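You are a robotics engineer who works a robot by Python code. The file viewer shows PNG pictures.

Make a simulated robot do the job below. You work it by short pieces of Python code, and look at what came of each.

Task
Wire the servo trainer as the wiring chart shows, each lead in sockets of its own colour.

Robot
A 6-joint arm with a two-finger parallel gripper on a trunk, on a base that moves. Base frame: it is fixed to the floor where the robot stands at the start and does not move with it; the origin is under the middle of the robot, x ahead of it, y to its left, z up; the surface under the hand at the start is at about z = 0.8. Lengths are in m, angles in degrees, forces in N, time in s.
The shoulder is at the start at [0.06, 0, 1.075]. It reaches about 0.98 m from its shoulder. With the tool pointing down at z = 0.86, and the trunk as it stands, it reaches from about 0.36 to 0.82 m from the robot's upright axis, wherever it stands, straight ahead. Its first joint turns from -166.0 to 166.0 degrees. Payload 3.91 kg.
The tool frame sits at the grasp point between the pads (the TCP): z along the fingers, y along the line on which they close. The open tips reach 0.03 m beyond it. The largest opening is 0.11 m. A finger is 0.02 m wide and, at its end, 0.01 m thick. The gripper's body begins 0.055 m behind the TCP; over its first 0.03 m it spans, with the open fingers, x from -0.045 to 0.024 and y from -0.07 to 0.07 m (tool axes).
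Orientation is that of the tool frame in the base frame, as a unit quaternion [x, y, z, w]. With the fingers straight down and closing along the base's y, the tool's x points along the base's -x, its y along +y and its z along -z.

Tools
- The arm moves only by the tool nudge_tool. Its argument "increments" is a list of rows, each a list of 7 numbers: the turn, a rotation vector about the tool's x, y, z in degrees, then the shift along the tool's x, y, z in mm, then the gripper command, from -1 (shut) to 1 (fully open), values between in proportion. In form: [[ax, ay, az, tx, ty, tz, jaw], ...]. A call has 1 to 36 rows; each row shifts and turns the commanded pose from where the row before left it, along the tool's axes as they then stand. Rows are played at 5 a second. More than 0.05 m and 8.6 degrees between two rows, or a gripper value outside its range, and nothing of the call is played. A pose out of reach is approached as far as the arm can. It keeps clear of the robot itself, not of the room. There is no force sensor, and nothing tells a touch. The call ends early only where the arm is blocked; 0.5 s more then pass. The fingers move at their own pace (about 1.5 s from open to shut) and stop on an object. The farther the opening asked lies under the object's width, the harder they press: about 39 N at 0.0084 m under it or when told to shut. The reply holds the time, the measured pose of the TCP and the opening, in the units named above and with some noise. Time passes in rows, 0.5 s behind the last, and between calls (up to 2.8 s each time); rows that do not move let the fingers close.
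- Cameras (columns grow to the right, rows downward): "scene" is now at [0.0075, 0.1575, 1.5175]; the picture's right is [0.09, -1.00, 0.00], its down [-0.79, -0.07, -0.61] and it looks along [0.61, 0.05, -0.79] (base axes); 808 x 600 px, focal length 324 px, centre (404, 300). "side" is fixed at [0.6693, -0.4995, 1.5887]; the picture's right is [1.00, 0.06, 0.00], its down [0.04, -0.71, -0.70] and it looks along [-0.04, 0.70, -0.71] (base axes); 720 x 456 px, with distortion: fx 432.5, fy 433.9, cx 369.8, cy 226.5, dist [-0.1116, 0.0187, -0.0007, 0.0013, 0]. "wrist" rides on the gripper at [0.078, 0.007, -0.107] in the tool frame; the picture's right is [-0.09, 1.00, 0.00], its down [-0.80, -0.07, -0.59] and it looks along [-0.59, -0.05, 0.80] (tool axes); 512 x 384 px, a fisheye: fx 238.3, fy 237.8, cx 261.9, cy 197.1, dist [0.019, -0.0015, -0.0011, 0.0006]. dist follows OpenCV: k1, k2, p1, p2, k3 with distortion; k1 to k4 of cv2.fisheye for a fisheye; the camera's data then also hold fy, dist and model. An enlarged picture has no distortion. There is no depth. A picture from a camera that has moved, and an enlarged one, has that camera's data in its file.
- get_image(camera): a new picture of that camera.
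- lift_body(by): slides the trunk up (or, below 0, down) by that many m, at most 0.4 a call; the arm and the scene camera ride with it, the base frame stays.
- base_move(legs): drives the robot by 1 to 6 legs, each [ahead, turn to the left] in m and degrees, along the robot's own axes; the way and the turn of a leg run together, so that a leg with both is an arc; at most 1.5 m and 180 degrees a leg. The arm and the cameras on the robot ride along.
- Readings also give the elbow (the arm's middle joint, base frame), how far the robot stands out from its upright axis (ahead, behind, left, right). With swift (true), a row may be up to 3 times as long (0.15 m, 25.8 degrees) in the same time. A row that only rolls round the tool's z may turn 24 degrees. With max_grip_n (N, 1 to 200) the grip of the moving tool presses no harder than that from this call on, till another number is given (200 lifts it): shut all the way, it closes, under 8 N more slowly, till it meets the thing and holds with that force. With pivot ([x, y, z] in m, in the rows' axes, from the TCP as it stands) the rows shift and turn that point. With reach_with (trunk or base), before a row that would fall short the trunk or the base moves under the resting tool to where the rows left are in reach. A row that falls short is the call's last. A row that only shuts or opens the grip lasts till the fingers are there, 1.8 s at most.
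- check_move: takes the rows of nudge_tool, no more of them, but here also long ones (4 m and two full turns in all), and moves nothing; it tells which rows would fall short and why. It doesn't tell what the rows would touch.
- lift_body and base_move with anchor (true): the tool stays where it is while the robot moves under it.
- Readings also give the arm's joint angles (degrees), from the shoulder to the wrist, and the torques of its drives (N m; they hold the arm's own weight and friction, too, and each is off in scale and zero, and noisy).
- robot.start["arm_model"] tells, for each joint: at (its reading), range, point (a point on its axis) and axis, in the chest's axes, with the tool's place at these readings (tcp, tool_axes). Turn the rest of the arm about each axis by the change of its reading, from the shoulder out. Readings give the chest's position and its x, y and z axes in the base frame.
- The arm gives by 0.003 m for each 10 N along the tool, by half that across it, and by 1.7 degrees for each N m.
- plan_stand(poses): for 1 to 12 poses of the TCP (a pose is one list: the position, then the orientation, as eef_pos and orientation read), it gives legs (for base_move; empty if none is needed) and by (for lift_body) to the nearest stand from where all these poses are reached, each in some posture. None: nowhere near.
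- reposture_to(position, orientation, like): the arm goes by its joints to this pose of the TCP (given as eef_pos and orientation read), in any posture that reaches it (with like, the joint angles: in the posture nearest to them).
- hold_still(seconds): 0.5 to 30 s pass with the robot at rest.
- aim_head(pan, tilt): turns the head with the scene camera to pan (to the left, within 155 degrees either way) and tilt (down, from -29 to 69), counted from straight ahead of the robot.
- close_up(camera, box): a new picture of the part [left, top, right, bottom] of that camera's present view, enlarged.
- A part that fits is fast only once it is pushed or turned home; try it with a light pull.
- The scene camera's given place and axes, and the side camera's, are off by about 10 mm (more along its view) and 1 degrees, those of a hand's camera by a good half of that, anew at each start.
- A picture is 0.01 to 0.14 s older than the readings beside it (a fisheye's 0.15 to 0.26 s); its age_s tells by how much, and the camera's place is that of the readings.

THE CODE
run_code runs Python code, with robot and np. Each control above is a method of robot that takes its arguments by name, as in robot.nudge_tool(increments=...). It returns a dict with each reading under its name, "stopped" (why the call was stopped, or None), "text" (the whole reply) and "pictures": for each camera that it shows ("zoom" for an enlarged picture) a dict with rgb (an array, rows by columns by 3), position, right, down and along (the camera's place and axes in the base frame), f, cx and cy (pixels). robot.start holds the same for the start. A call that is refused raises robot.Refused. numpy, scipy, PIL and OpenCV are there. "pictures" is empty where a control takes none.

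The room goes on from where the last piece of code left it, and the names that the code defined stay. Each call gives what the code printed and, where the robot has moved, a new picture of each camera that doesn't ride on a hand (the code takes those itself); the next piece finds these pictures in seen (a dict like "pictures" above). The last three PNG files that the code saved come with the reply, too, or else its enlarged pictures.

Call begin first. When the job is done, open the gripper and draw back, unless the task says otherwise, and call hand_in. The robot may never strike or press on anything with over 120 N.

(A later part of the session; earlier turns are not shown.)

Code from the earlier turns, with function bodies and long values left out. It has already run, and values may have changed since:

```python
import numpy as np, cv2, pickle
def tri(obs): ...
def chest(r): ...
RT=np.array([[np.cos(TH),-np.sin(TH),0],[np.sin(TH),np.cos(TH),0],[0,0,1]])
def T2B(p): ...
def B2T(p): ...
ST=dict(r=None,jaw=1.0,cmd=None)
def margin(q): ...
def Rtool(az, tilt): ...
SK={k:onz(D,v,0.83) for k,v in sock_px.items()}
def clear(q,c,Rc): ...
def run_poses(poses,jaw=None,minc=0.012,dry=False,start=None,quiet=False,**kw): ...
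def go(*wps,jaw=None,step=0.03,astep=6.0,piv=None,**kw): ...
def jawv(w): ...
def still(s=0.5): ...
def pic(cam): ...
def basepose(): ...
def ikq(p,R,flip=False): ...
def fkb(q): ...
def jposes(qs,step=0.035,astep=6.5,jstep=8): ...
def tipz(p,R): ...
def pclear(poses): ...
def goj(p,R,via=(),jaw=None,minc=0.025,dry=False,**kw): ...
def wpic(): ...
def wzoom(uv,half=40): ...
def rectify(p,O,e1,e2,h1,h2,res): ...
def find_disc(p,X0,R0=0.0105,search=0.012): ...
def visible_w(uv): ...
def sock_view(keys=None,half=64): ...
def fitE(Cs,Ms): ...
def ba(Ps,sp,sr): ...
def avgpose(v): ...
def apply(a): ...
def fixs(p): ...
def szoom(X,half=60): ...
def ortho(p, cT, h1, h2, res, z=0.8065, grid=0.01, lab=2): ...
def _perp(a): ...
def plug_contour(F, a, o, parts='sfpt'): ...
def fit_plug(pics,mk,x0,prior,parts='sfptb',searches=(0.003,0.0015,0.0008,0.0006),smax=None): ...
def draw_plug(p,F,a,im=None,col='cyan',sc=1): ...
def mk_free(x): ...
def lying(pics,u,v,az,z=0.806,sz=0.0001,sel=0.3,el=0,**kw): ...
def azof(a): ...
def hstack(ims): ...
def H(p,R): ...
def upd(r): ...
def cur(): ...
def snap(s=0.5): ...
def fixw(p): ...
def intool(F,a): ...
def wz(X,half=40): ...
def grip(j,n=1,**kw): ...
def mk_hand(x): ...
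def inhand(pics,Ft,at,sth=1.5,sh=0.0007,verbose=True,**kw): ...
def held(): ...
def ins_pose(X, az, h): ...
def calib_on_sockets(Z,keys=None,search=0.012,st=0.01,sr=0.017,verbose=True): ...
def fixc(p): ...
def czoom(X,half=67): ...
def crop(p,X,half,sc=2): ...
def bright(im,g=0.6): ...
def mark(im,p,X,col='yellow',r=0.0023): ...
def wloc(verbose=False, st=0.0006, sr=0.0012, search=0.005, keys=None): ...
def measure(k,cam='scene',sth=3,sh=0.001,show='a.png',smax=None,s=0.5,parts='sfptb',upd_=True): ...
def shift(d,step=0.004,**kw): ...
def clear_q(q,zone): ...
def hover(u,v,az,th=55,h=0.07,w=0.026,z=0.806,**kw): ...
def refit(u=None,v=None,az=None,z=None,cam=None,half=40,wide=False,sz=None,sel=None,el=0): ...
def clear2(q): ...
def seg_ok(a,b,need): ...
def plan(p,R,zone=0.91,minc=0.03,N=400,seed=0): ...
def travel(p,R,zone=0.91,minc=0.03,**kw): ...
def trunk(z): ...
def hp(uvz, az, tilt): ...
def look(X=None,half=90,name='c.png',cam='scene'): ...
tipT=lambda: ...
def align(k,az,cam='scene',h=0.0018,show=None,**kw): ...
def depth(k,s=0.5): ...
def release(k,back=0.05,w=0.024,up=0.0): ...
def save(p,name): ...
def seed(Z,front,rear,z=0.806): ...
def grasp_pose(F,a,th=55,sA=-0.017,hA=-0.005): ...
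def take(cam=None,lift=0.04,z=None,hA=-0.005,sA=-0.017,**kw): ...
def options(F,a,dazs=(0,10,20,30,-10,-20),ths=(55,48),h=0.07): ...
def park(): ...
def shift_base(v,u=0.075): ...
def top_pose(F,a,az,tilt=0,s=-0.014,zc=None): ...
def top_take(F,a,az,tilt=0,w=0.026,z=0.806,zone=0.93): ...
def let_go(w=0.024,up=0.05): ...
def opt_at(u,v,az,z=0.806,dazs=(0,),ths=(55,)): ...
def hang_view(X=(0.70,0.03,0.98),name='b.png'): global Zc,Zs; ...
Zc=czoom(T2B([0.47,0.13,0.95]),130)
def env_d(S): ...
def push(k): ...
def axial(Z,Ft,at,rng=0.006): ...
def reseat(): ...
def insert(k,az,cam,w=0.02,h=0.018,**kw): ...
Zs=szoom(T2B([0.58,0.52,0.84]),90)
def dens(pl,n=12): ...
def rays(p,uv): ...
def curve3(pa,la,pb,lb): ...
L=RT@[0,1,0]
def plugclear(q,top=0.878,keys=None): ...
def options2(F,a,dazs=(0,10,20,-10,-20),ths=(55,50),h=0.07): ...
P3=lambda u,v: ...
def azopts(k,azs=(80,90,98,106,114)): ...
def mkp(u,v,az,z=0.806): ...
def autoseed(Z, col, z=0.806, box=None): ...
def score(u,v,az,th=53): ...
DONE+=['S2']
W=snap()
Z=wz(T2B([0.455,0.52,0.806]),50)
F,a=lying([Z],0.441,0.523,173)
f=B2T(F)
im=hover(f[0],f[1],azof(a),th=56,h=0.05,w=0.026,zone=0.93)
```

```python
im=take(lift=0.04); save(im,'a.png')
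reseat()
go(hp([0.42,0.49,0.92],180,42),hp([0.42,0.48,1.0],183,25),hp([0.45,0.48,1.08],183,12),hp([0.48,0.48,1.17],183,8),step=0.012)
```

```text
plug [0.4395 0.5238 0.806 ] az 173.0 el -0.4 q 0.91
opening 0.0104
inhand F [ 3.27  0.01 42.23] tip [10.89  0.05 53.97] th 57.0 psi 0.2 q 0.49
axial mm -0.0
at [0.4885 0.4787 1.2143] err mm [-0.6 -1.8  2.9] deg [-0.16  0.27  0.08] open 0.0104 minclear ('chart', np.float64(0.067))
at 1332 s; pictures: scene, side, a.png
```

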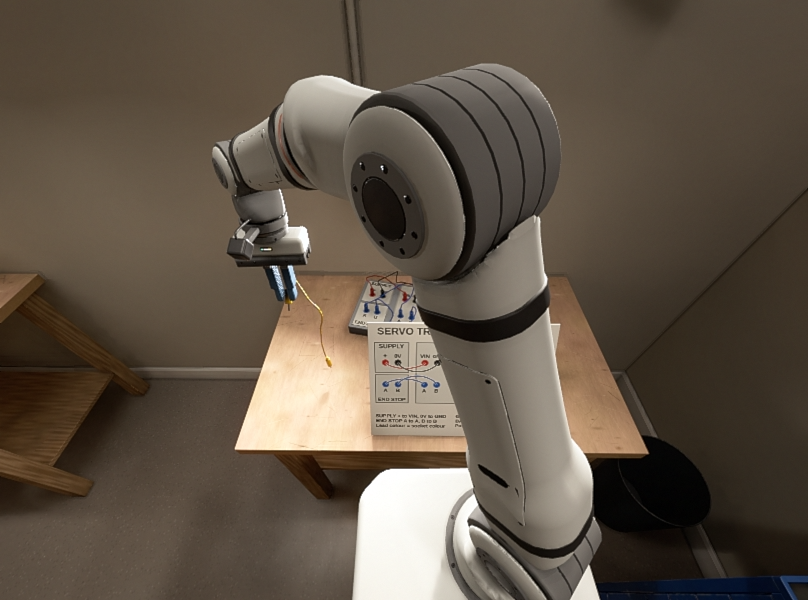

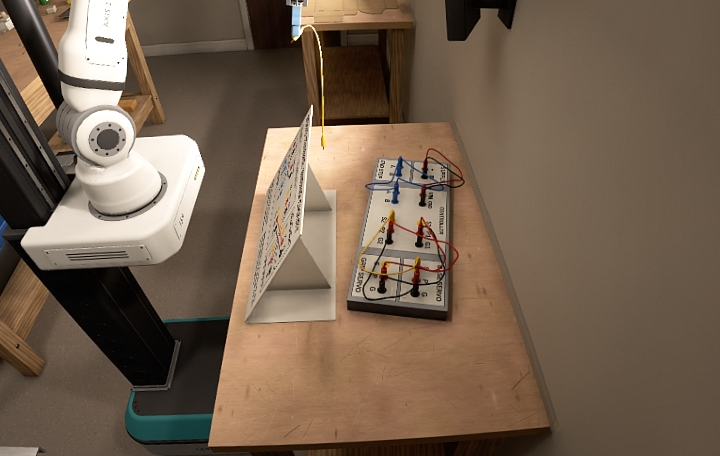

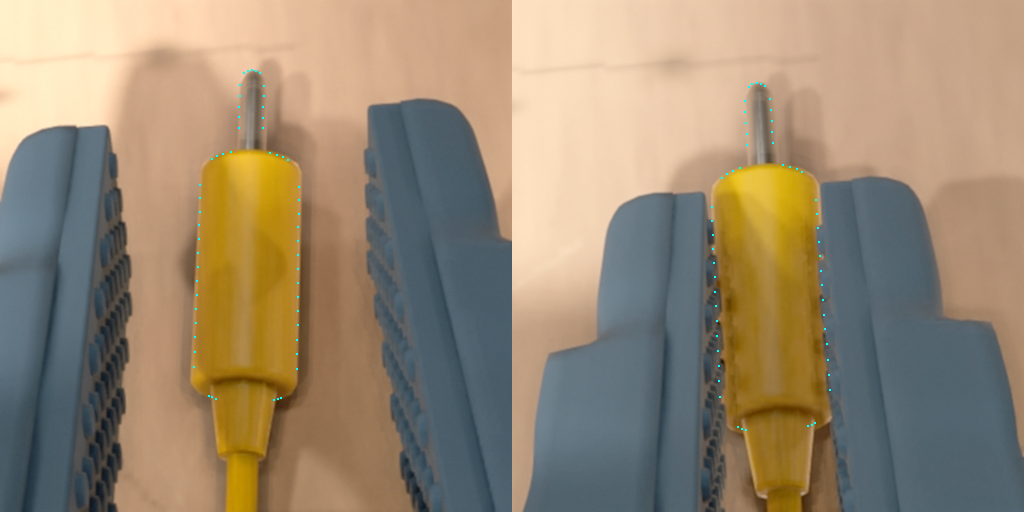

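```python
go(hp([0.57,0.46,1.29],180,5),step=0.012); still(1.0)
go(hp([0.59,0.35,1.29],180,5),hp([0.60,0.1,1.29],175,5),hp([0.60,-0.1,1.29],170,5),hp([0.60,-0.22,1.27],165,5),hp([0.62,-0.25,1.19],165,5),step=0.018)
still(2)
hang_view((0.69,-0.24,0.93))
a=szoom(T2B([0.70,0.07,0.87]),70); b=czoom(T2B([0.72,0.07,0.87]),67)
save(hstack([bright(a,0.8),bright(b,0.8)]),'a.png')
```

```text
at [0.5776 0.4594 1.3311] err mm [ 0.7 -0.6 -0.7] deg [ 0.06 -0.17 -0.36] open 0.0104 minclear ('lamp', np.float64(0.185))
at [ 0.6237 -0.2531  1.2305] err mm [-3.  -1.3 -1.3] deg [0.23 0.15 0.14] open 0.011 minclear ('lamp', np.float64(0.159))
held [ 0.6167 -0.2513  1.1891]
at 1354 s; pictures: scene, side, b.png, a.png
```

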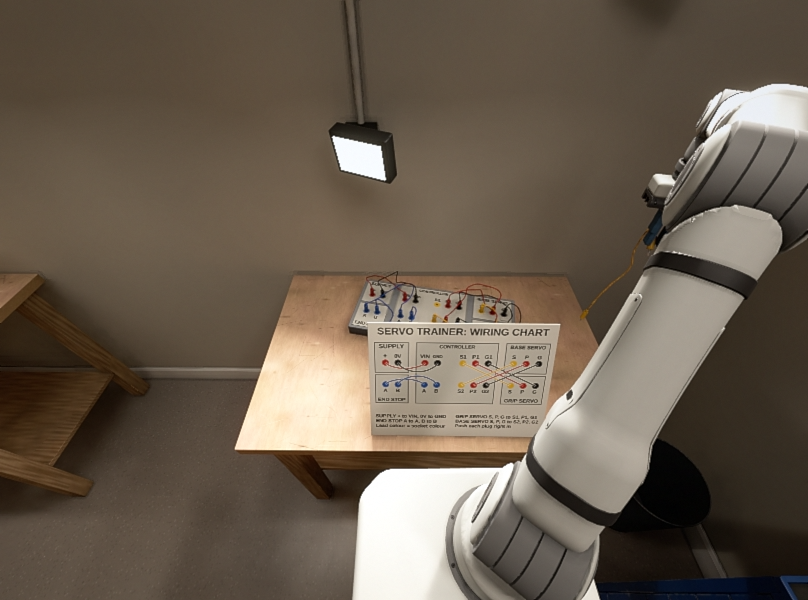

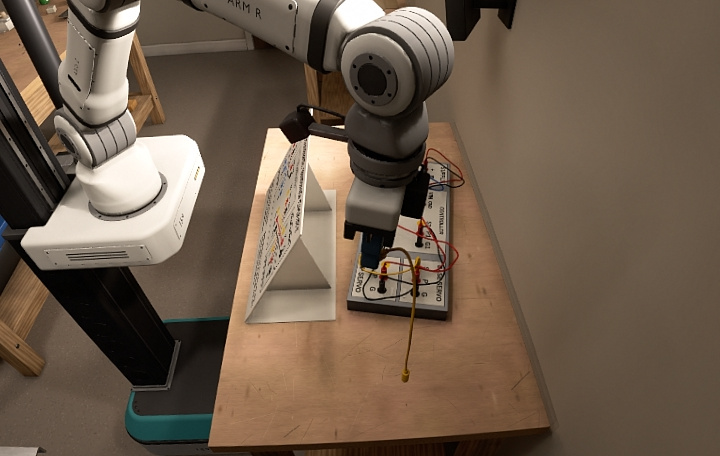

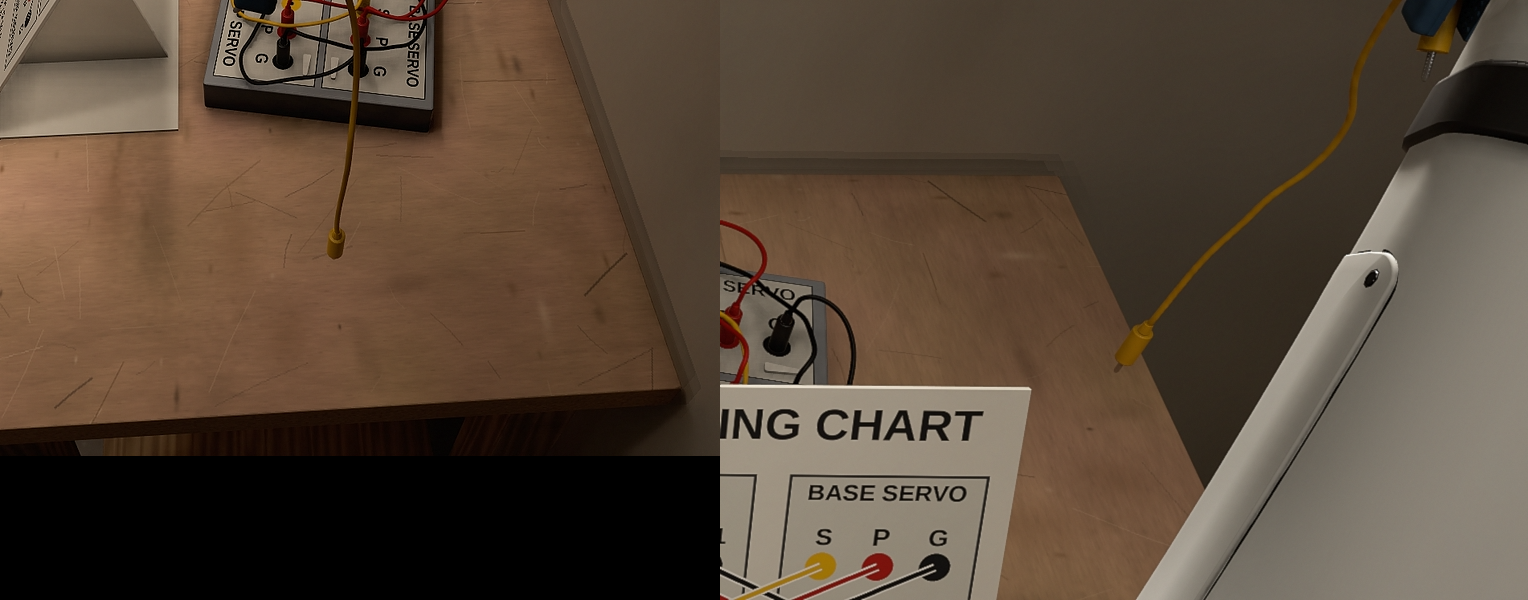

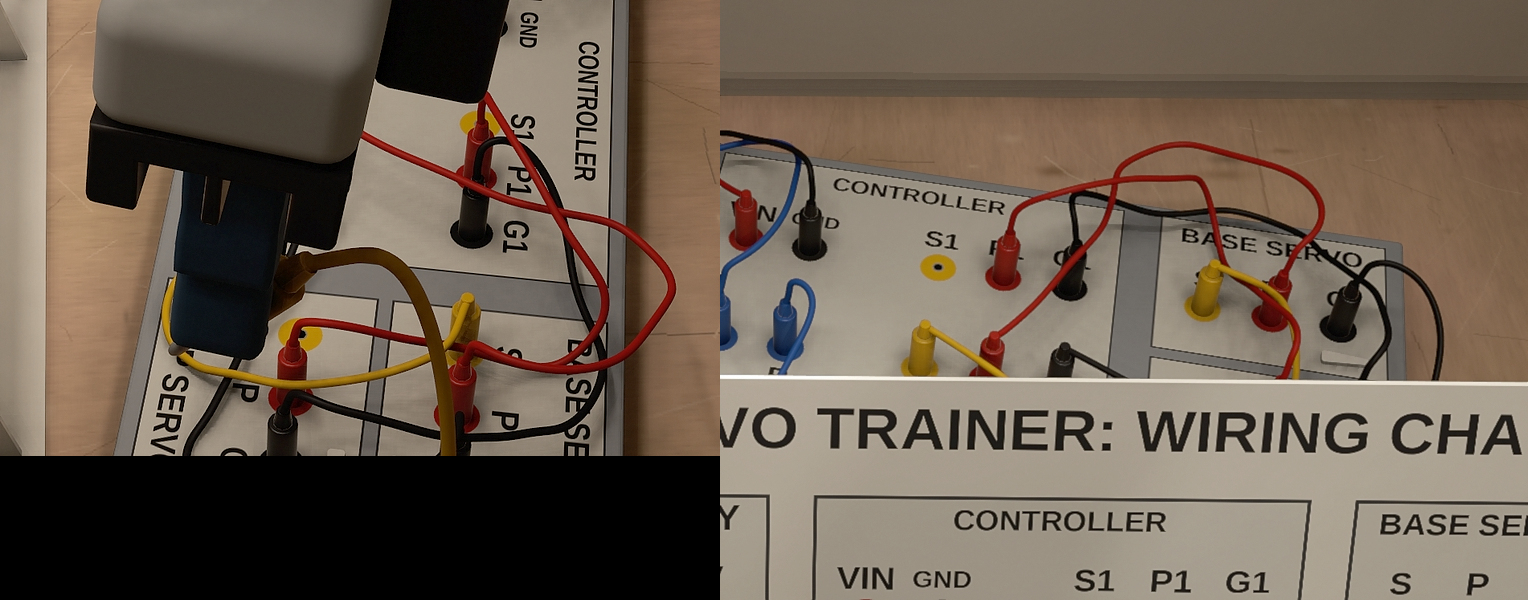

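```python
X=tri([(Zc,(1116-720,372)),(Zs,(335,260))]); Xt=B2T(X[0]); print(Xt,X[1])
h0=B2T(held()[0])+(np.array([0.705,-0.285,0.80])-Xt); print(h0)
azopts('GS',(50,60,68,76,90))
U=RT@[1,0,0]
go(hp(h0+[0,0,0.03],165,5),step=0.012); still(1.5)
go(hp(h0,165,5),hp(h0+[0.01,0.10,-0.025],155,0),hp([0.67,-0.06,1.02],120,-10),hp([0.68,0.03,0.96],85,-28),ins_pose(SK['GS']+L*0.003+U*0.012,68,0.075),ins_pose(SK['GS']+U*0.012,68,0.045),step=0.012)
W=snap()
a=szoom(T2B([0.70,-0.06,0.87]),120)
save(hstack([bright(a,0.7),bright(W,0.7)]),'a.png')
```

```text
[ 0.6757 -0.2483  0.8776] [0.0027, 0.0027]
[ 0.646  -0.2881  1.1115]
50 [ -1.  62.   0.  81. -27.  63. 150.] {'chart': 124, 'wall': 141, 'lamp': 154, 'panel': 68, 'table': 108} ('G2', 32) [[0.777 0.151 0.929 0.021]]
60 [ -2.  61.   0.  86. -33.  58. 147.] {'chart': 113, 'wall': 158, 'lamp': 154, 'panel': 68, 'table': 108} ('G2', 32) [[0.755 0.168 0.929 0.021]]
68 [ -3.  59.   0.  89. -37.  54. 144.] {'chart': 105, 'wall': 173, 'lamp': 157, 'panel': 68, 'table': 108} ('G2', 32) [[0.736 0.178 0.929 0.021]]
76 [ -4.  58.   0.  93. -43.  50. 143.] {'chart': 99, 'wall': 186, 'lamp': 163, 'panel': 68, 'table': 108} ('G1', 32) [[0.716 0.186 0.929 0.021]]
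90 [ -5.  55.   0. 100. -54.  42. 142.] {'chart': 81, 'wall': 207, 'lamp': 180, 'panel': 68, 'table': 108} ('G2', 32) [[0.678 0.193 0.929 0.021]]
at [ 0.6517 -0.2873  1.1829] err mm [-1.   2.6 -0.4] deg [-0.24 -0.16  0.01] open 0.011 minclear ('wall', np.float64(0.223))
at [0.6935 0.0548 0.937 ] err mm [3.1 0.1 0.9] deg [0.27 0.23 0.2 ] open 0.011 minclear ('chart', np.float64(0.076))
at 1368 s; pictures: scene, side, a.png
```

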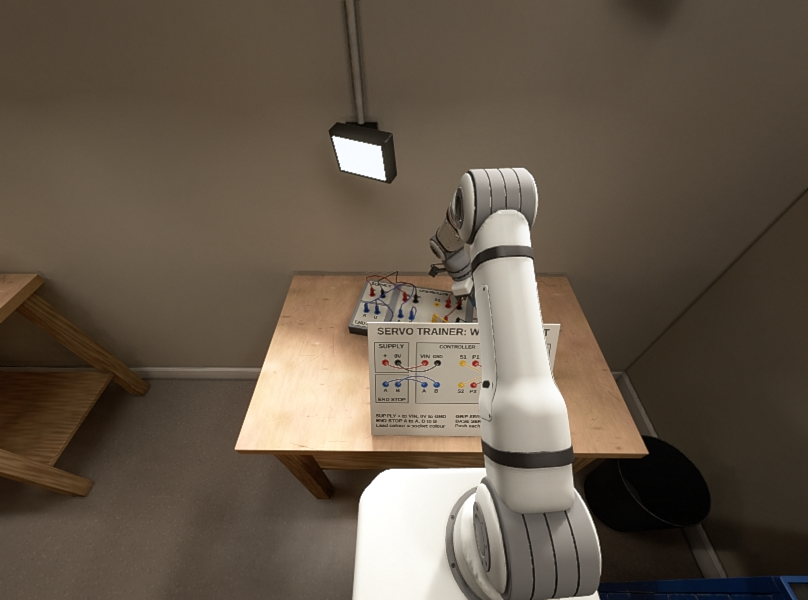

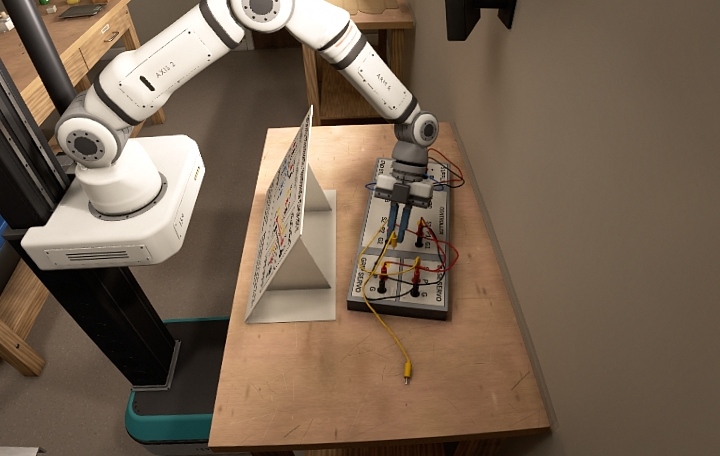

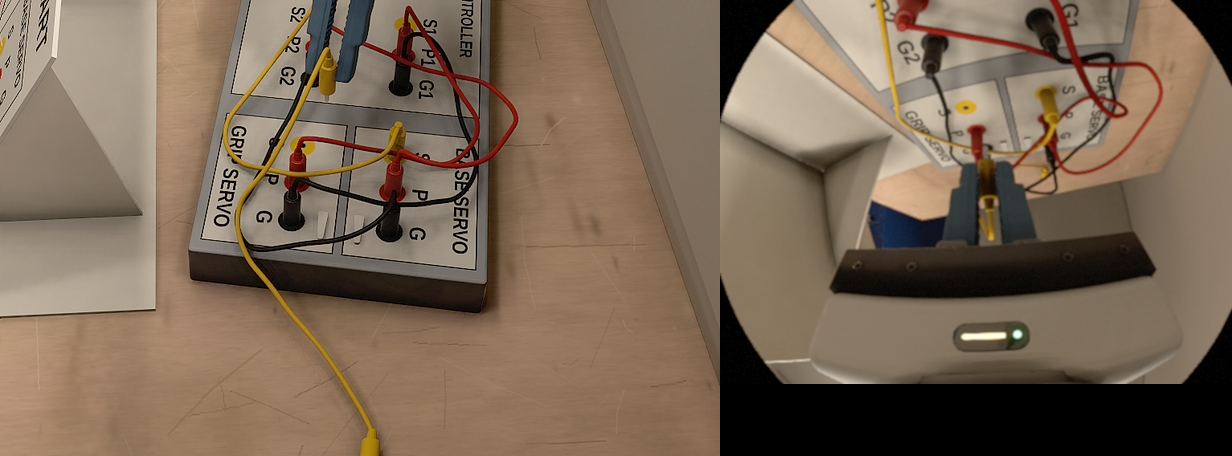

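```python
go(ins_pose(SK['GS']+U*0.010,68,0.014),ins_pose(SK['GS'],68,0.012),step=0.006)
reseat(); measure('GS',cam='side',sth=2,show=None)
save(hstack([ST['im'],bright(wpic(),0.7)]),'a.png')
```

```text
at [0.6781 0.0528 0.9032] err mm [-0.3 -1.9  0.1] deg [ 0.05 -0.08  0.2 ] open 0.011 minclear ('panel', np.float64(0.094))
axial mm 0.2
inhand F [ 3.85  0.03 41.07] tip [11.41  0.12 52.85] th 57.3 psi 0.4 q 0.78
  tip-socket mm [ 0.41 -0.42 12.63] lean deg [ 0.1 -0.6] n 4 3
at 1371 s; pictures: scene, side, a.png
```

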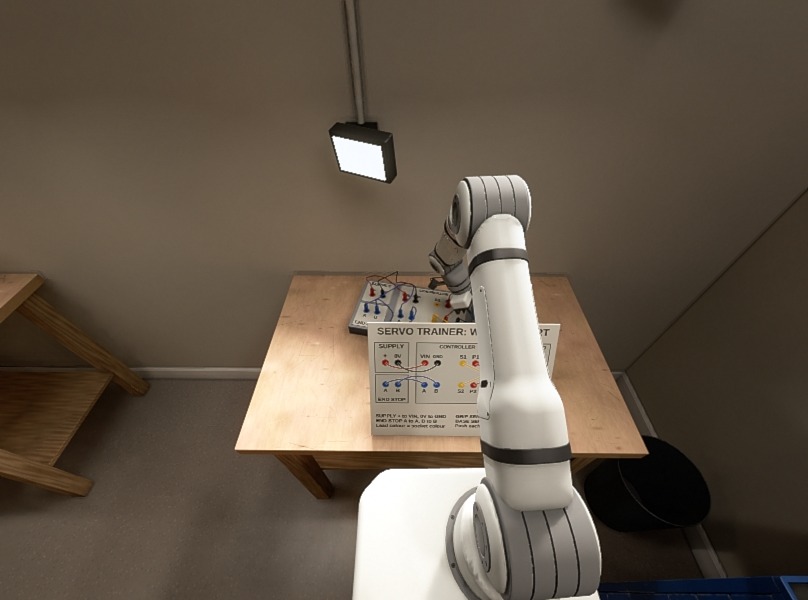

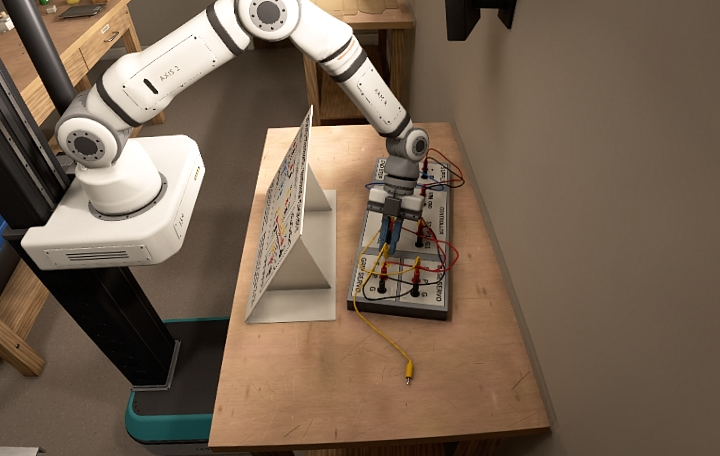

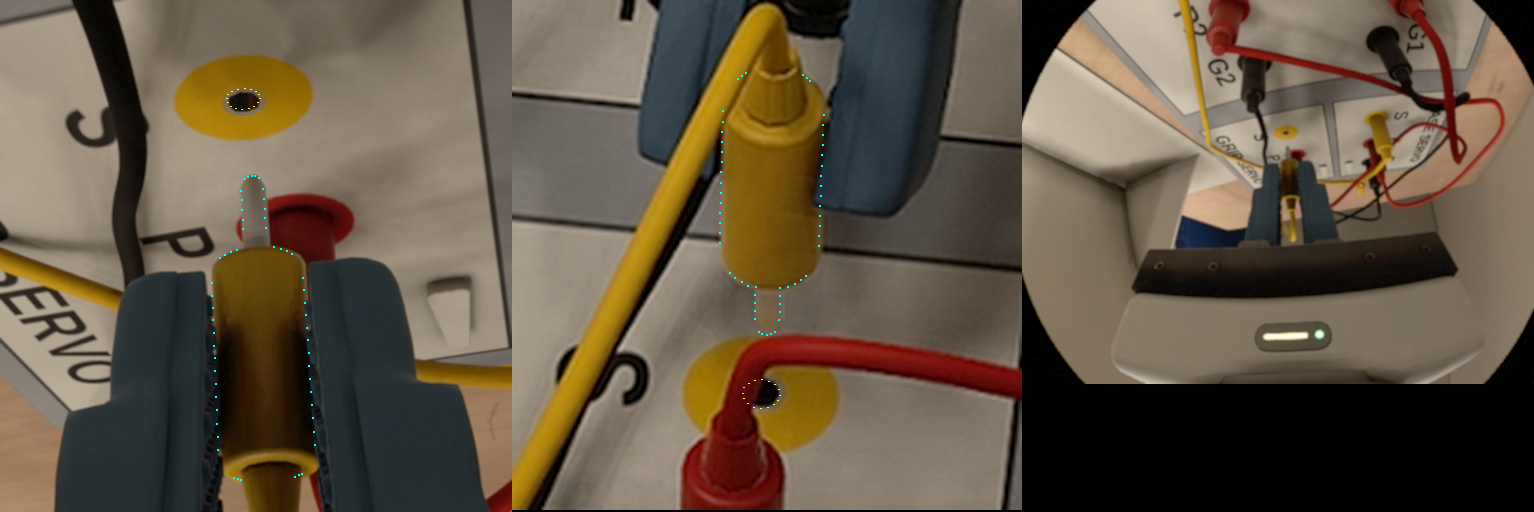

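```python
align('GS',68,cam=None,sth=0.4,sh=0.00015); save(ST['im0'],'a.png'); im=push('GS')
save(hstack([im,release('GS',w=0.02)]),'b.png'); print(ST['r']['opening'])
```

```text
inhand F [ 3.85  0.06 40.99] tip [11.43  0.15 52.76] th 57.2 psi 0.4 q 0.72
  tip-socket mm [0.6  0.41 4.42] lean deg [0.1 0.1] n 3 0
inhand F [ 3.94  0.11 41.  ] tip [11.57  0.17 52.74] th 57.0 psi 0.3 q 0.77
  tip-socket mm [-0.    0.61  1.52] lean deg [0.1 0.4] n 2 0
  tip mm [-0.08 -0.57 -4.36] n 2 rear slip -0.3 tq -30.6 open 0.011
  tip mm [ -0.03  -0.56 -14.1 ] n 1 rear slip -0.3 tq -25.09 open 0.011
  tip mm [  0.07  -0.36 -13.91] n 1 rear slip -0.3 tq -21.52 open 0.011
  tip mm [ -0.02  -0.18 -13.6 ] n 1 rear slip -0.3 tq -36.05 open 0.011
depths mm [ 4.1 13.8 13.6 13.3] rise under pull 0.6
0.0199
at 1384 s; pictures: scene, side, a.png, b.png
```

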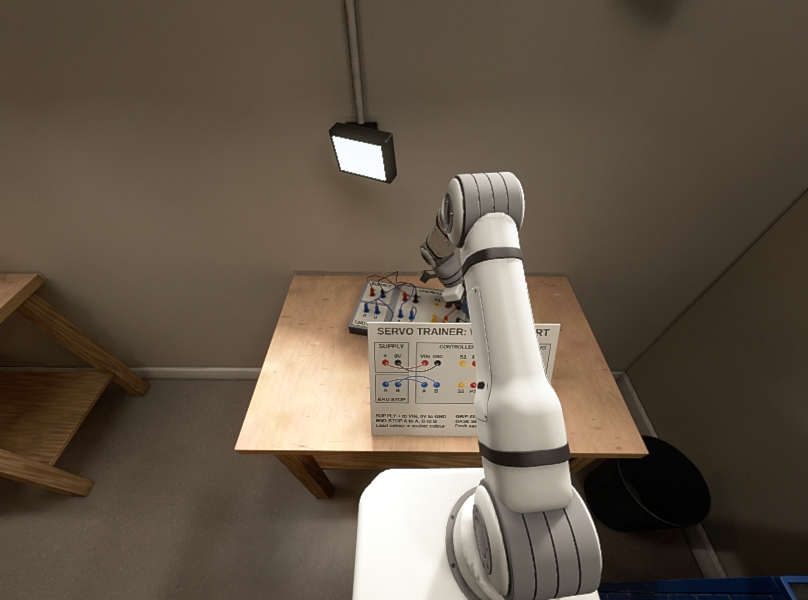

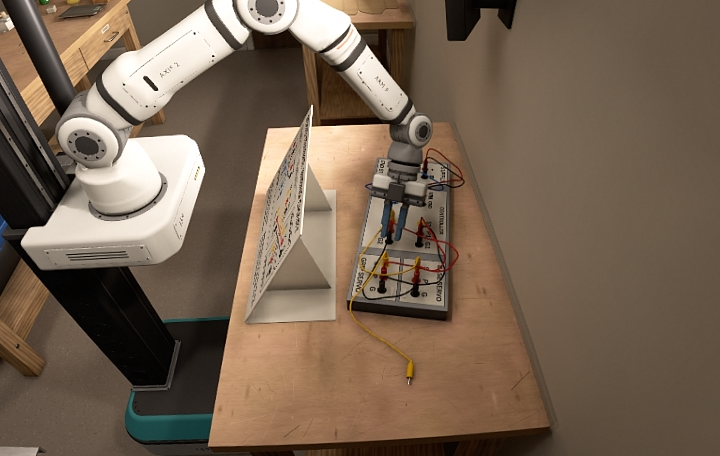

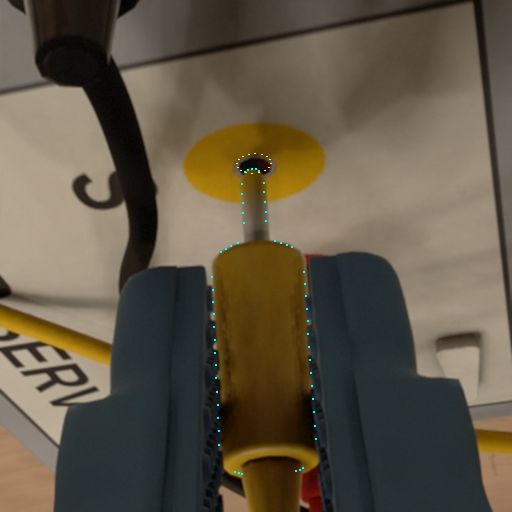

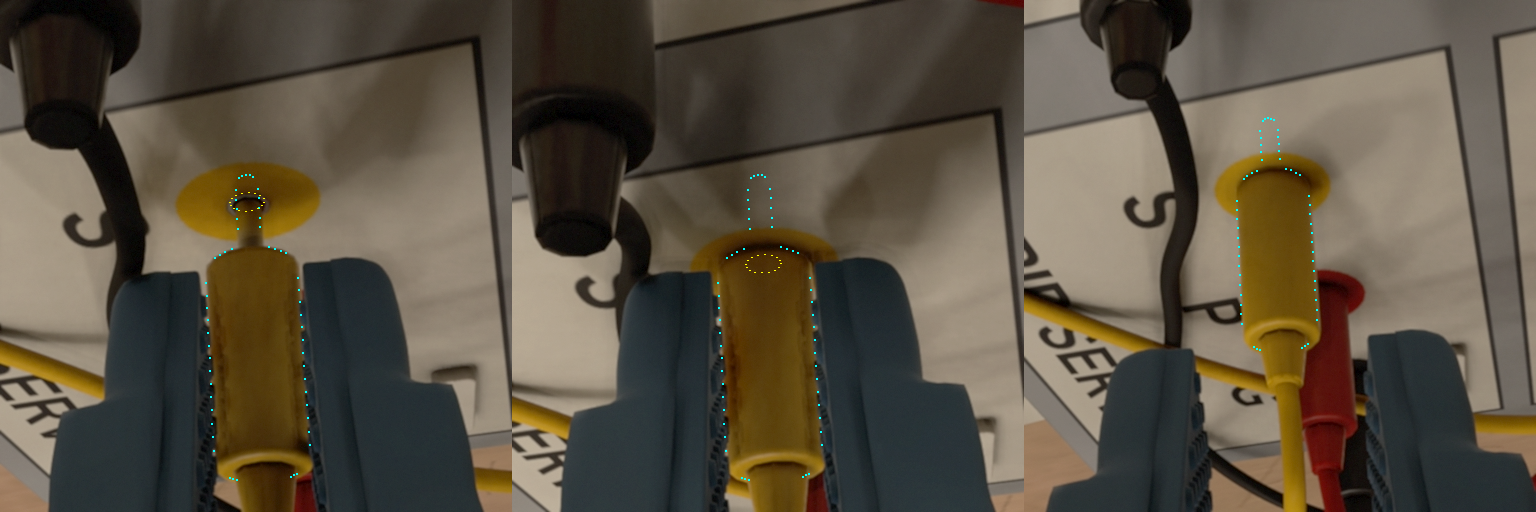

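```python
DONE+=['GS']
shift([0,0,0.065],step=0.01)
W=snap()
Z=szoom(T2B([0.70,-0.205,0.806]),60); r=autoseed(Z,'yellow'); print(r)
c0,az0,_=max(r,key=lambda x:x[2]); az0=az0-180 if az0>0 else az0
F,a=lying([Z],c0[0]+0.0155*np.cos(np.radians(az0)),c0[1]+0.0155*np.sin(np.radians(az0)),az0); save(hstack([bright(draw_plug(Z,F,a),0.7),bright(W,0.7)]),'a.png')
options2(F,a,dazs=(35,25,15,0,-15,-25),ths=(54,50))
```

```text
[(array([ 0.6984, -0.1998]), np.float64(76.4), np.int32(2919))]
plug [ 0.695  -0.2154  0.806 ] az -102.7 el 0.1 q 0.75
54 35 [  17.   67.    0.   98. -118.   46.  -17.] mm 44 {'chart': 30, 'wall': 203, 'lamp': 312, 'panel': 2, 'table': 24} ('GG', 9)
54 25 [  15.   68.    0.   92. -102.   48.  -24.] mm 50 {'chart': 49, 'wall': 191, 'lamp': 295, 'panel': 0, 'table': 24} ('GG', 5)
54 15 [ 14.  70.   0.  86. -87.  51. -30.] mm 48 {'chart': 66, 'wall': 181, 'lamp': 281, 'panel': 0, 'table': 24} ('BG', 7)
54 0 [ 13.  74.   0.  74. -69.  60. -37.] mm 44 {'chart': 64, 'wall': 151, 'lamp': 270, 'panel': 5, 'table': 24} ('BG', -1)
54 -15 [ 14.  80.   0.  60. -56.  72. -41.] mm 38 {'chart': 52, 'wall': 111, 'lamp': 272, 'panel': 0, 'table': 24} ('BG', 15)
54 -25 [ 15.  85.   0.  48. -49.  81. -43.] mm 33 {'chart': 30, 'wall': 87, 'lamp': 281, 'panel': 0, 'table': 24} ('BG', 18)
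50 35 [  18.   66.    0.   98. -115.   41.  -20.] mm 45 {'chart': 33, 'wall': 201, 'lamp': 319, 'panel': 6, 'table': 30} ('BG', 19)
50 25 [ 16.  67.   0.  92. -99.  43. -27.] mm 50 {'chart': 53, 'wall': 190, 'lamp': 302, 'panel': 4, 'table': 30} ('GG', 18)
50 15 [ 15.  69.   0.  86. -84.  47. -33.] mm 49 {'chart': 68, 'wall': 181, 'lamp': 289, 'panel': 4, 'table': 30} ('BG', 15)
50 0 [ 14.  73.   0.  75. -67.  56. -39.] mm 45 {'chart': 71, 'wall': 154, 'lamp': 278, 'panel': 9, 'table': 30} ('BG', 9)
50 -15 [ 15.  78.   0.  62. -53.  68. -43.] mm 40 {'chart': 62, 'wall': 116, 'lamp': 277, 'panel': 4, 'table': 30} ('BG', 22)
50 -25 [ 16.  82.   0.  51. -47.  77. -43.] mm 36 {'chart': 43, 'wall': 94, 'lamp': 284, 'panel': 4, 'table': 30} ('BG', 23)
at 1387 s; pictures: scene, side, a.png
```

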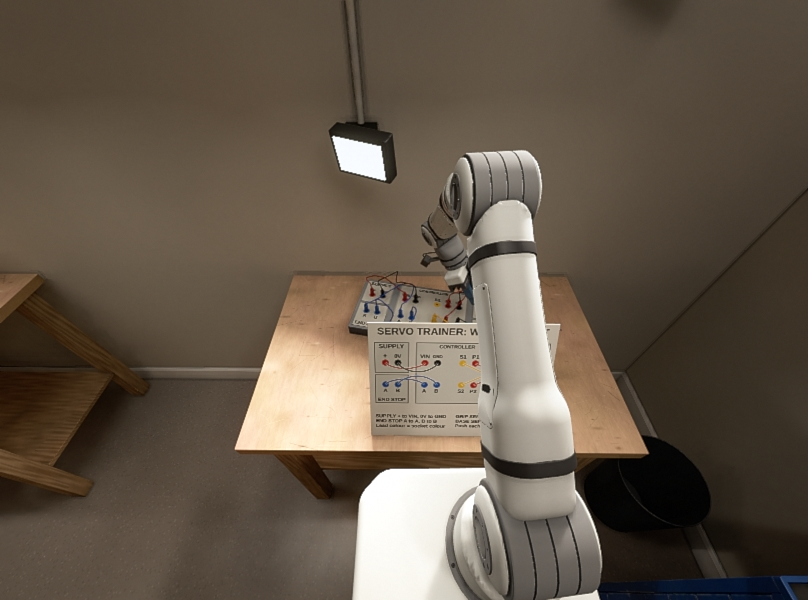

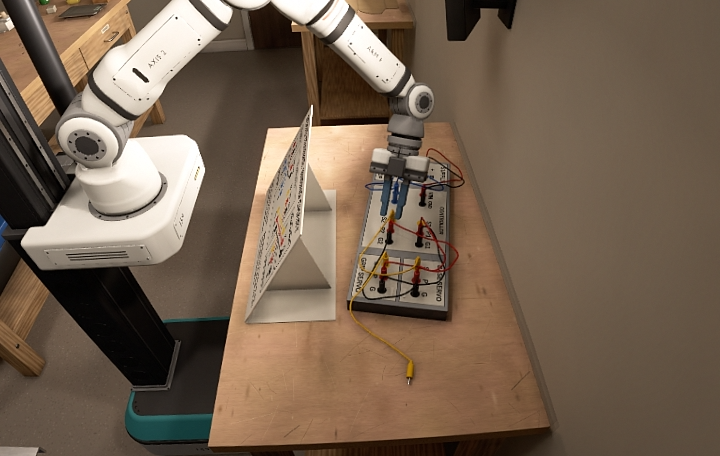

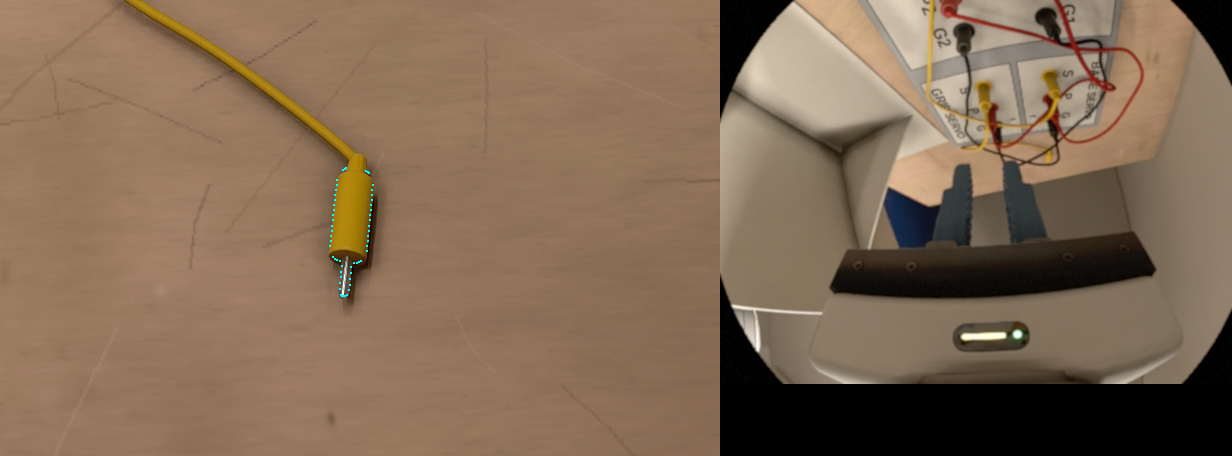

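```python
c,Rc=chest(ST['r'])
for pl in ((0.695,-0.2154,-102.7),(0.632,-0.253,-102.7)):
    p,R=top_pose(*mkp(*pl),-102.7,0); q=ikq(p,R); print(q.round(),margin(q),{k:int(v*1000) for k,v in clear(q,c,Rc).items()},plugclear(q))
options2(*mkp(0.632,-0.253,-102.7),dazs=(10,0,-10),ths=(53,))
im=top_take(F,a,-102.7,tilt=0,w=0.026,zone=0.94)
shift([0,0,0.008],step=0.004)
go(hp([0.66,-0.24,0.814],-102.7,0),hp([0.632,-0.255,0.812],-102.7,0),step=0.006)
go(hp([0.632,-0.255,0.8068],-102.7,0),step=0.003,minc=0.008)
Z=szoom(T2B([0.66,-0.12,0.85]),100); save(hstack([im,bright(Z,0.7)]),'a.png')
```

```text
[  30.   67.    0.   73.    0.   40. -107.] 51.36738291493599 {'chart': 104, 'wall': 176, 'lamp': 407, 'panel': 87, 'table': 86} ('BG', 108)
[  36.   63.    0.   82.    0.   35. -113.] 54.88531132213893 {'chart': 108, 'wall': 239, 'lamp': 457, 'panel': 130, 'table': 86} ('GG', 156)
53 10 [ 19.  68.   0.  93. -91.  50. -24.] mm 49 {'chart': 38, 'wall': 237, 'lamp': 326, 'panel': 37, 'table': 25} ('GG', 27)
53 0 [ 19.  70.   0.  87. -78.  54. -29.] mm 48 {'chart': 55, 'wall': 213, 'lamp': 317, 'panel': 37, 'table': 25} ('GG', 20)
53 -10 [ 19.  72.   0.  79. -67.  60. -33.] mm 46 {'chart': 61, 'wall': 186, 'lamp': 314, 'panel': 36, 'table': 25} ('BG', 24)
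end clearances [ 0.103  0.166  0.091  0.091  0.131 -0.009] [0.136 0.177 0.409 0.107 0.035 0.072]
at [ 0.6977 -0.2016  0.8908] err mm [-0.3  0.2 -0.7] deg [ 0.32 -0.02  0.08] open 0.0261 minclear ('chart', np.float64(0.083))
plug [ 0.6936 -0.2156  0.8061] az -102.6 el -0.3 q 0.82
opening 0.0109
at [ 0.6346 -0.2411  0.8369] err mm [-0.5  0.3 -0.6] deg [ 0.24 -0.09 -0.01] open 0.0109 minclear ('table', np.float64(0.092))
at [ 0.6347 -0.2413  0.8333] err mm [-0.3  0.   1. ] deg [-0.4   0.1  -0.01] open 0.0109 minclear ('table', np.float64(0.087))
at 1403 s; pictures: scene, side, a.png
```

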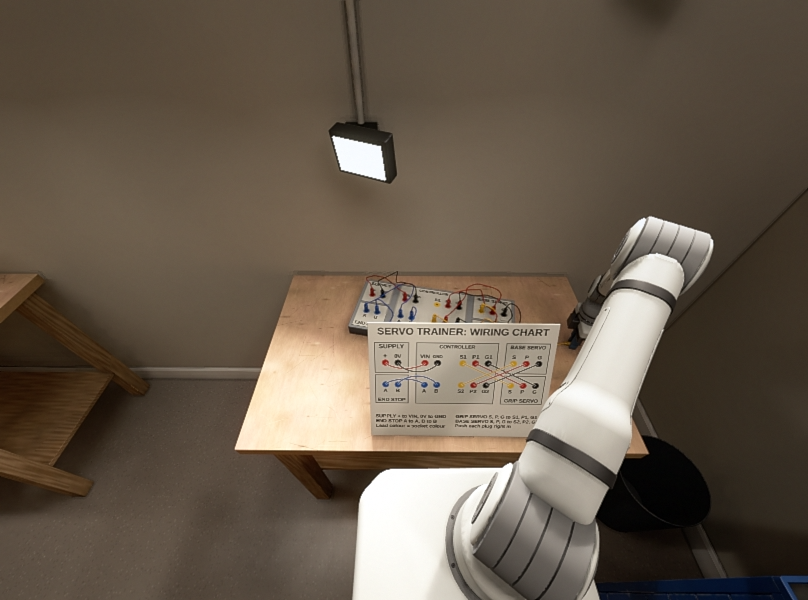

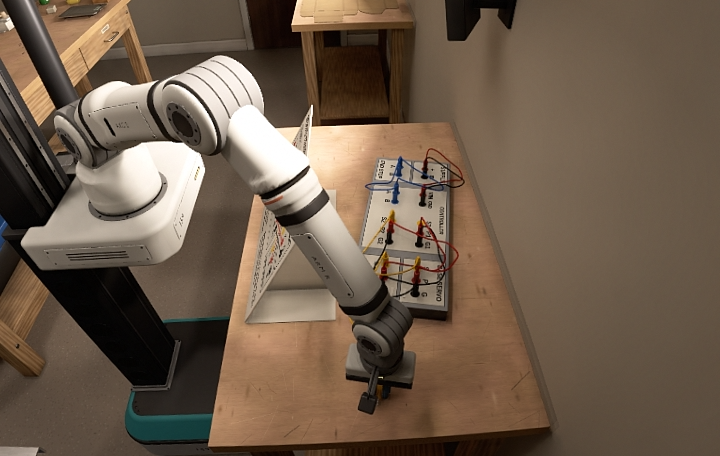

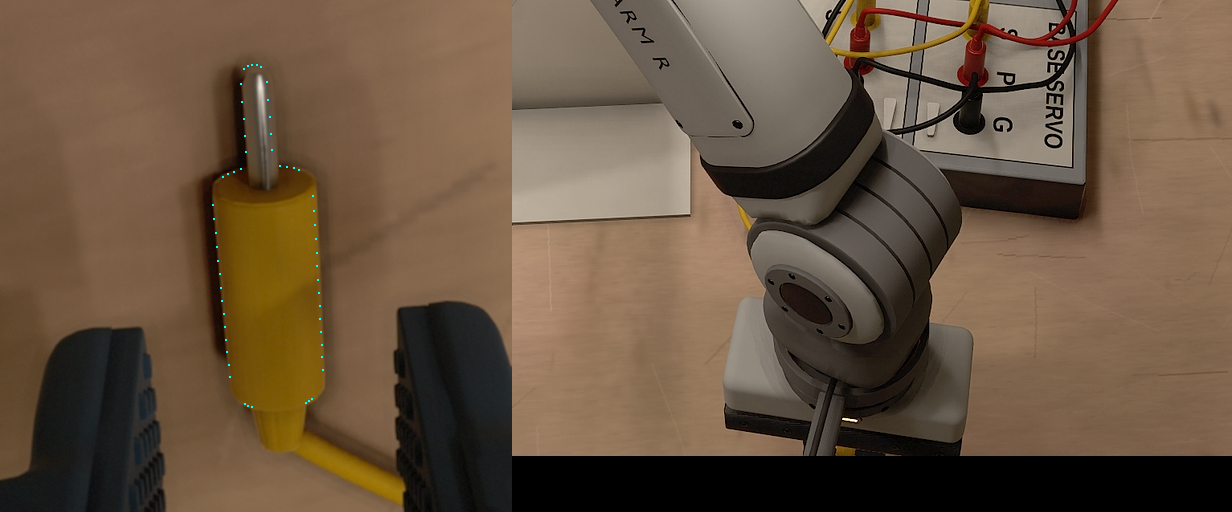

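```python
let_go(w=0.026,up=0.06)
W=snap(); Z=wz(T2B([0.636,-0.24,0.806]),60)
save(hstack([bright(W,0.7),bright(ortho(Z,(0.636,-0.24),0.06,0.06,0.00025,z=0.806),0.7)]),'a.png')
```

```text
at 1405 s; pictures: scene, side, a.png
```

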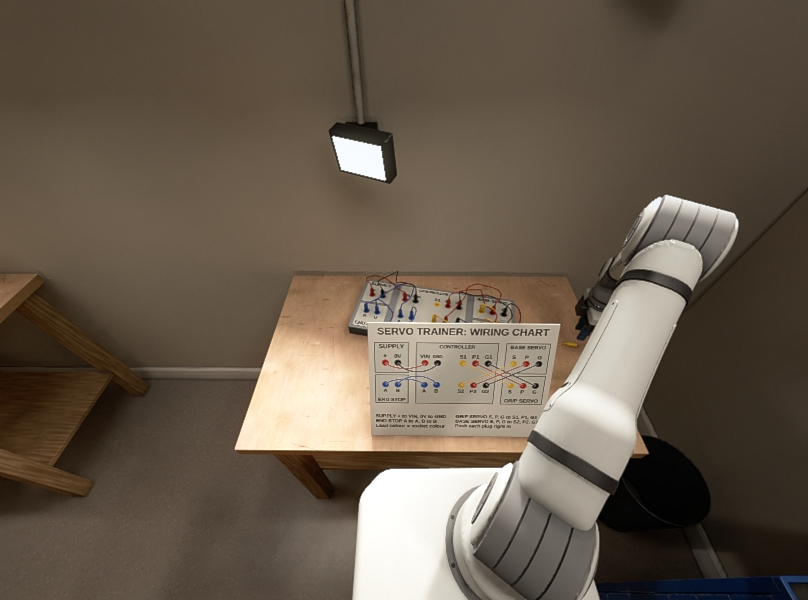

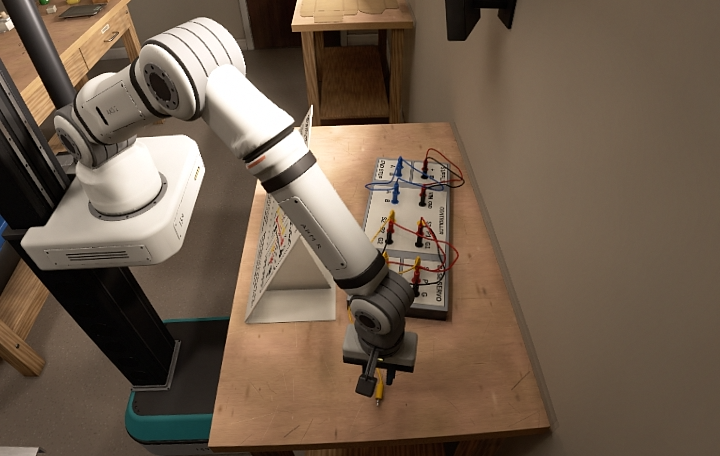

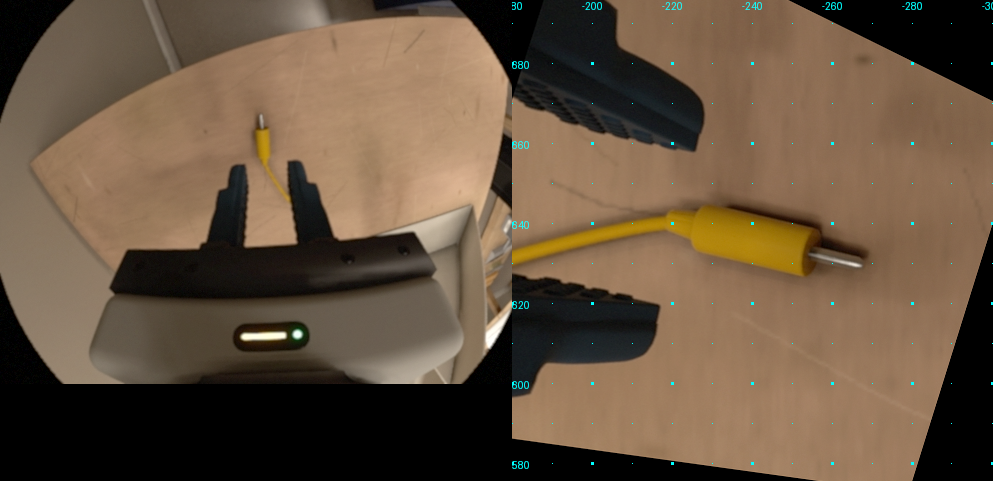

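```python
F,a=lying([Z],0.633,-0.2545,-103); options2(F,a,dazs=(-10,-18),ths=(54,))
ST['daz']=-18
f=B2T(F)
im=hover(f[0],f[1],azof(a),th=54,h=0.06,w=0.030,zone=0.93)
save(hstack([im,refit()]),'a.png')
```

```text
plug [ 0.6332 -0.2547  0.806 ] az -102.3 el 0.0 q 0.89
54 -10 [ 19.  73.   0.  79. -67.  61. -33.] mm 45 {'chart': 59, 'wall': 185, 'lamp': 313, 'panel': 36, 'table': 24} ('BG', 21)
54 -18 [ 19.  75.   0.  72. -60.  66. -35.] mm 43 {'chart': 56, 'wall': 164, 'lamp': 314, 'panel': 35, 'table': 24} ('BG', 16)
at [ 0.6465 -0.2219  0.8878] err mm [0.5 0.3 1.1] deg [0.38 0.01 0.22] open 0.0302 minclear ('panel', np.float64(0.075))
plug [ 0.6325 -0.2537  0.806 ] az -102.9 el -0.4 q 0.86
at 1409 s; pictures: scene, side, a.png
```

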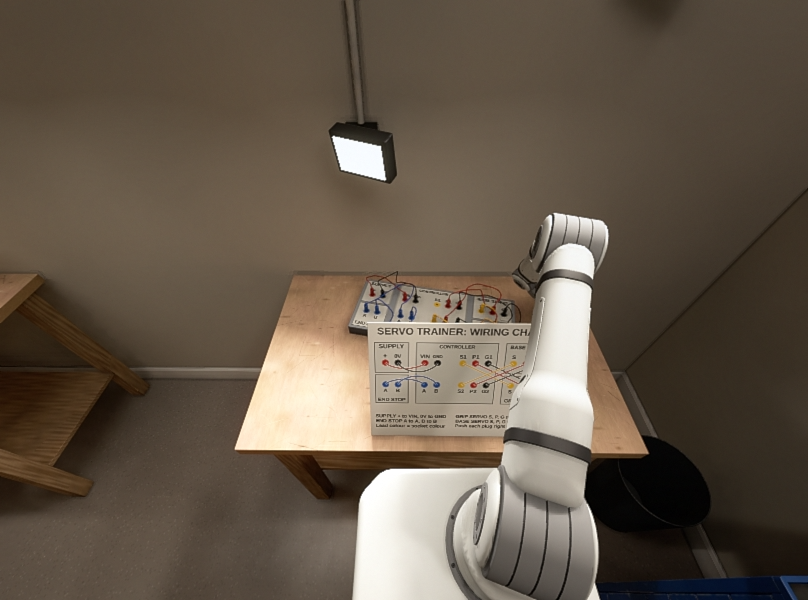

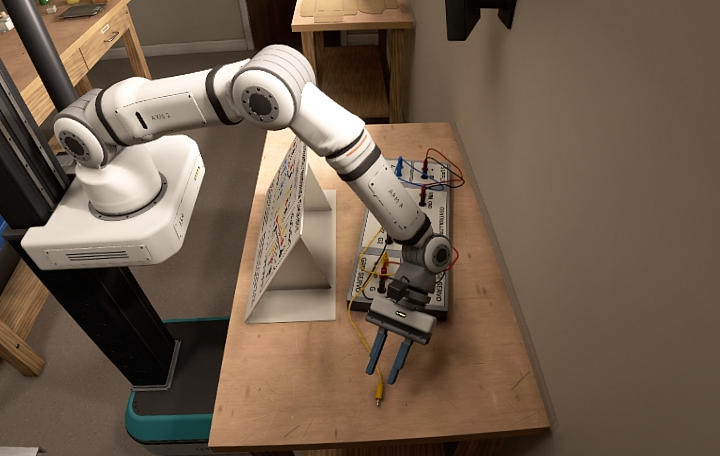

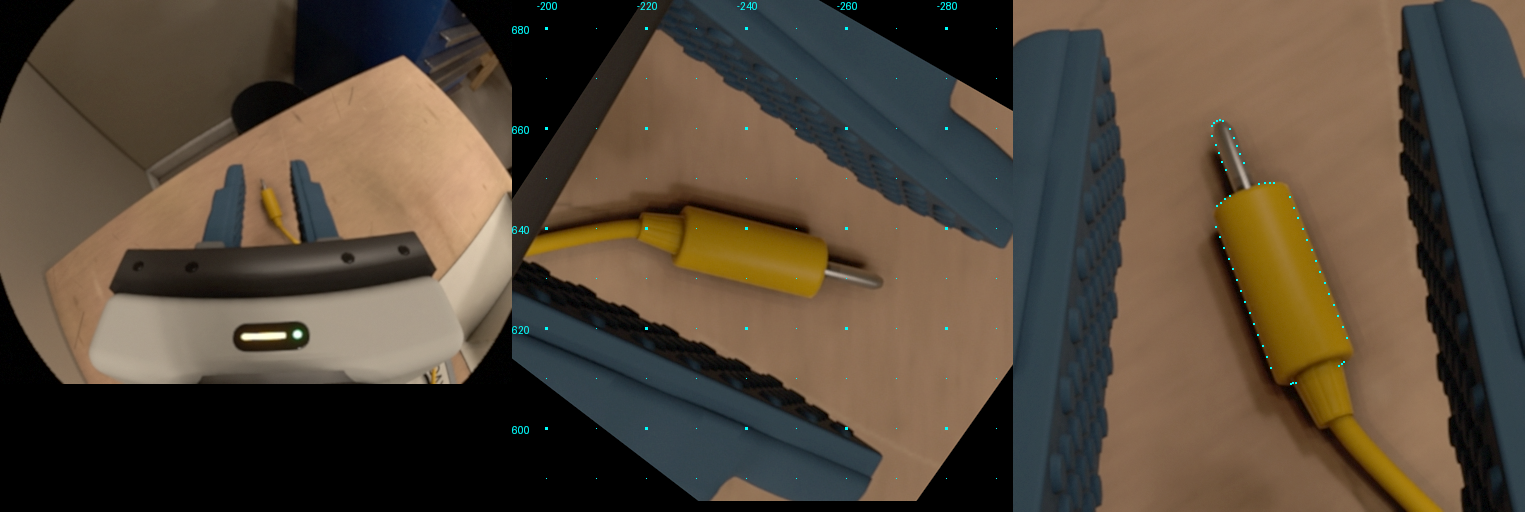

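```python
ST['daz']=10
f=B2T(ST['F'])
im=hover(f[0],f[1],azof(ST['a']),th=53,h=0.06,w=0.028,zone=0.93); refit()
im=take(lift=0.06)
reseat(); Z=wz(held()[0],45); ST['Ft'],ST['at']=inhand([Z],ST['Ft'],ST['at']); save(hstack([im,bright(draw_plug(Z,*held()),0.7)]),'a.png')
azopts('S1',(90,98,106,114,122,130,138,146))
```

```text
at [ 0.6375 -0.22    0.8868] err mm [ 0.3 -0.8 -0.2] deg [-0.1   0.01 -0.24] open 0.0282 minclear ('chart', np.float64(0.052))
plug [ 0.6333 -0.2532  0.806 ] az -102.8 el -0.5 q 0.88
plug [ 0.6328 -0.2542  0.8061] az -102.8 el -0.5 q 0.89
opening 0.0109
inhand F [ 4.33 -0.19 41.38] tip [12.53 -0.39 52.72] th 54.1 psi -0.8 q 0.72
axial mm -0.0
inhand F [ 4.34 -0.02 41.25] tip [12.52 -0.29 52.62] th 54.3 psi -1.1 q 0.88
90 [-15.  67.   0.  71. -41.  60. 133.] {'chart': 117, 'wall': 111, 'lamp': 95, 'panel': 60, 'table': 100} ('CB', 28) [[0.774 0.318 0.922 0.021]]
98 [-16.  65.   0.  76. -46.  54. 131.] {'chart': 121, 'wall': 116, 'lamp': 106, 'panel': 60, 'table': 100} ('GND', 28) [[0.751 0.318 0.922 0.021]]
106 [-16.  63.   0.  82. -51.  49. 130.] {'chart': 114, 'wall': 123, 'lamp': 117, 'panel': 60, 'table': 100} ('GND', 29) [[0.73  0.314 0.922 0.021]]
114 [-16.  61.   0.  86. -58.  43. 130.] {'chart': 105, 'wall': 131, 'lamp': 128, 'panel': 60, 'table': 100} ('VIN', 30) [[0.708 0.307 0.922 0.021]]
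122 [-15.  59.   0.  91. -65.  38. 130.] {'chart': 94, 'wall': 139, 'lamp': 137, 'panel': 60, 'table': 100} ('VIN', 29) [[0.688 0.298 0.922 0.021]]
130 [-15.  58.   0.  95. -74.  33. 132.] {'chart': 84, 'wall': 149, 'lamp': 147, 'panel': 60, 'table': 100} ('VIN', 30) [[0.67  0.285 0.922 0.021]]
138 [-14.  56.   0.  98. -85.  29. 135.] {'chart': 75, 'wall': 159, 'lamp': 157, 'panel': 60, 'table': 100} ('S2', 29) [[0.653 0.27  0.922 0.021]]
146 [-12.  55.   0. 102. -97.  25. 139.] {'chart': 66, 'wall': 170, 'lamp': 168, 'panel': 60, 'table': 100} ('S2', 29) [[0.639 0.253 0.922 0.021]]
at 1418 s; pictures: scene, side, a.png
```

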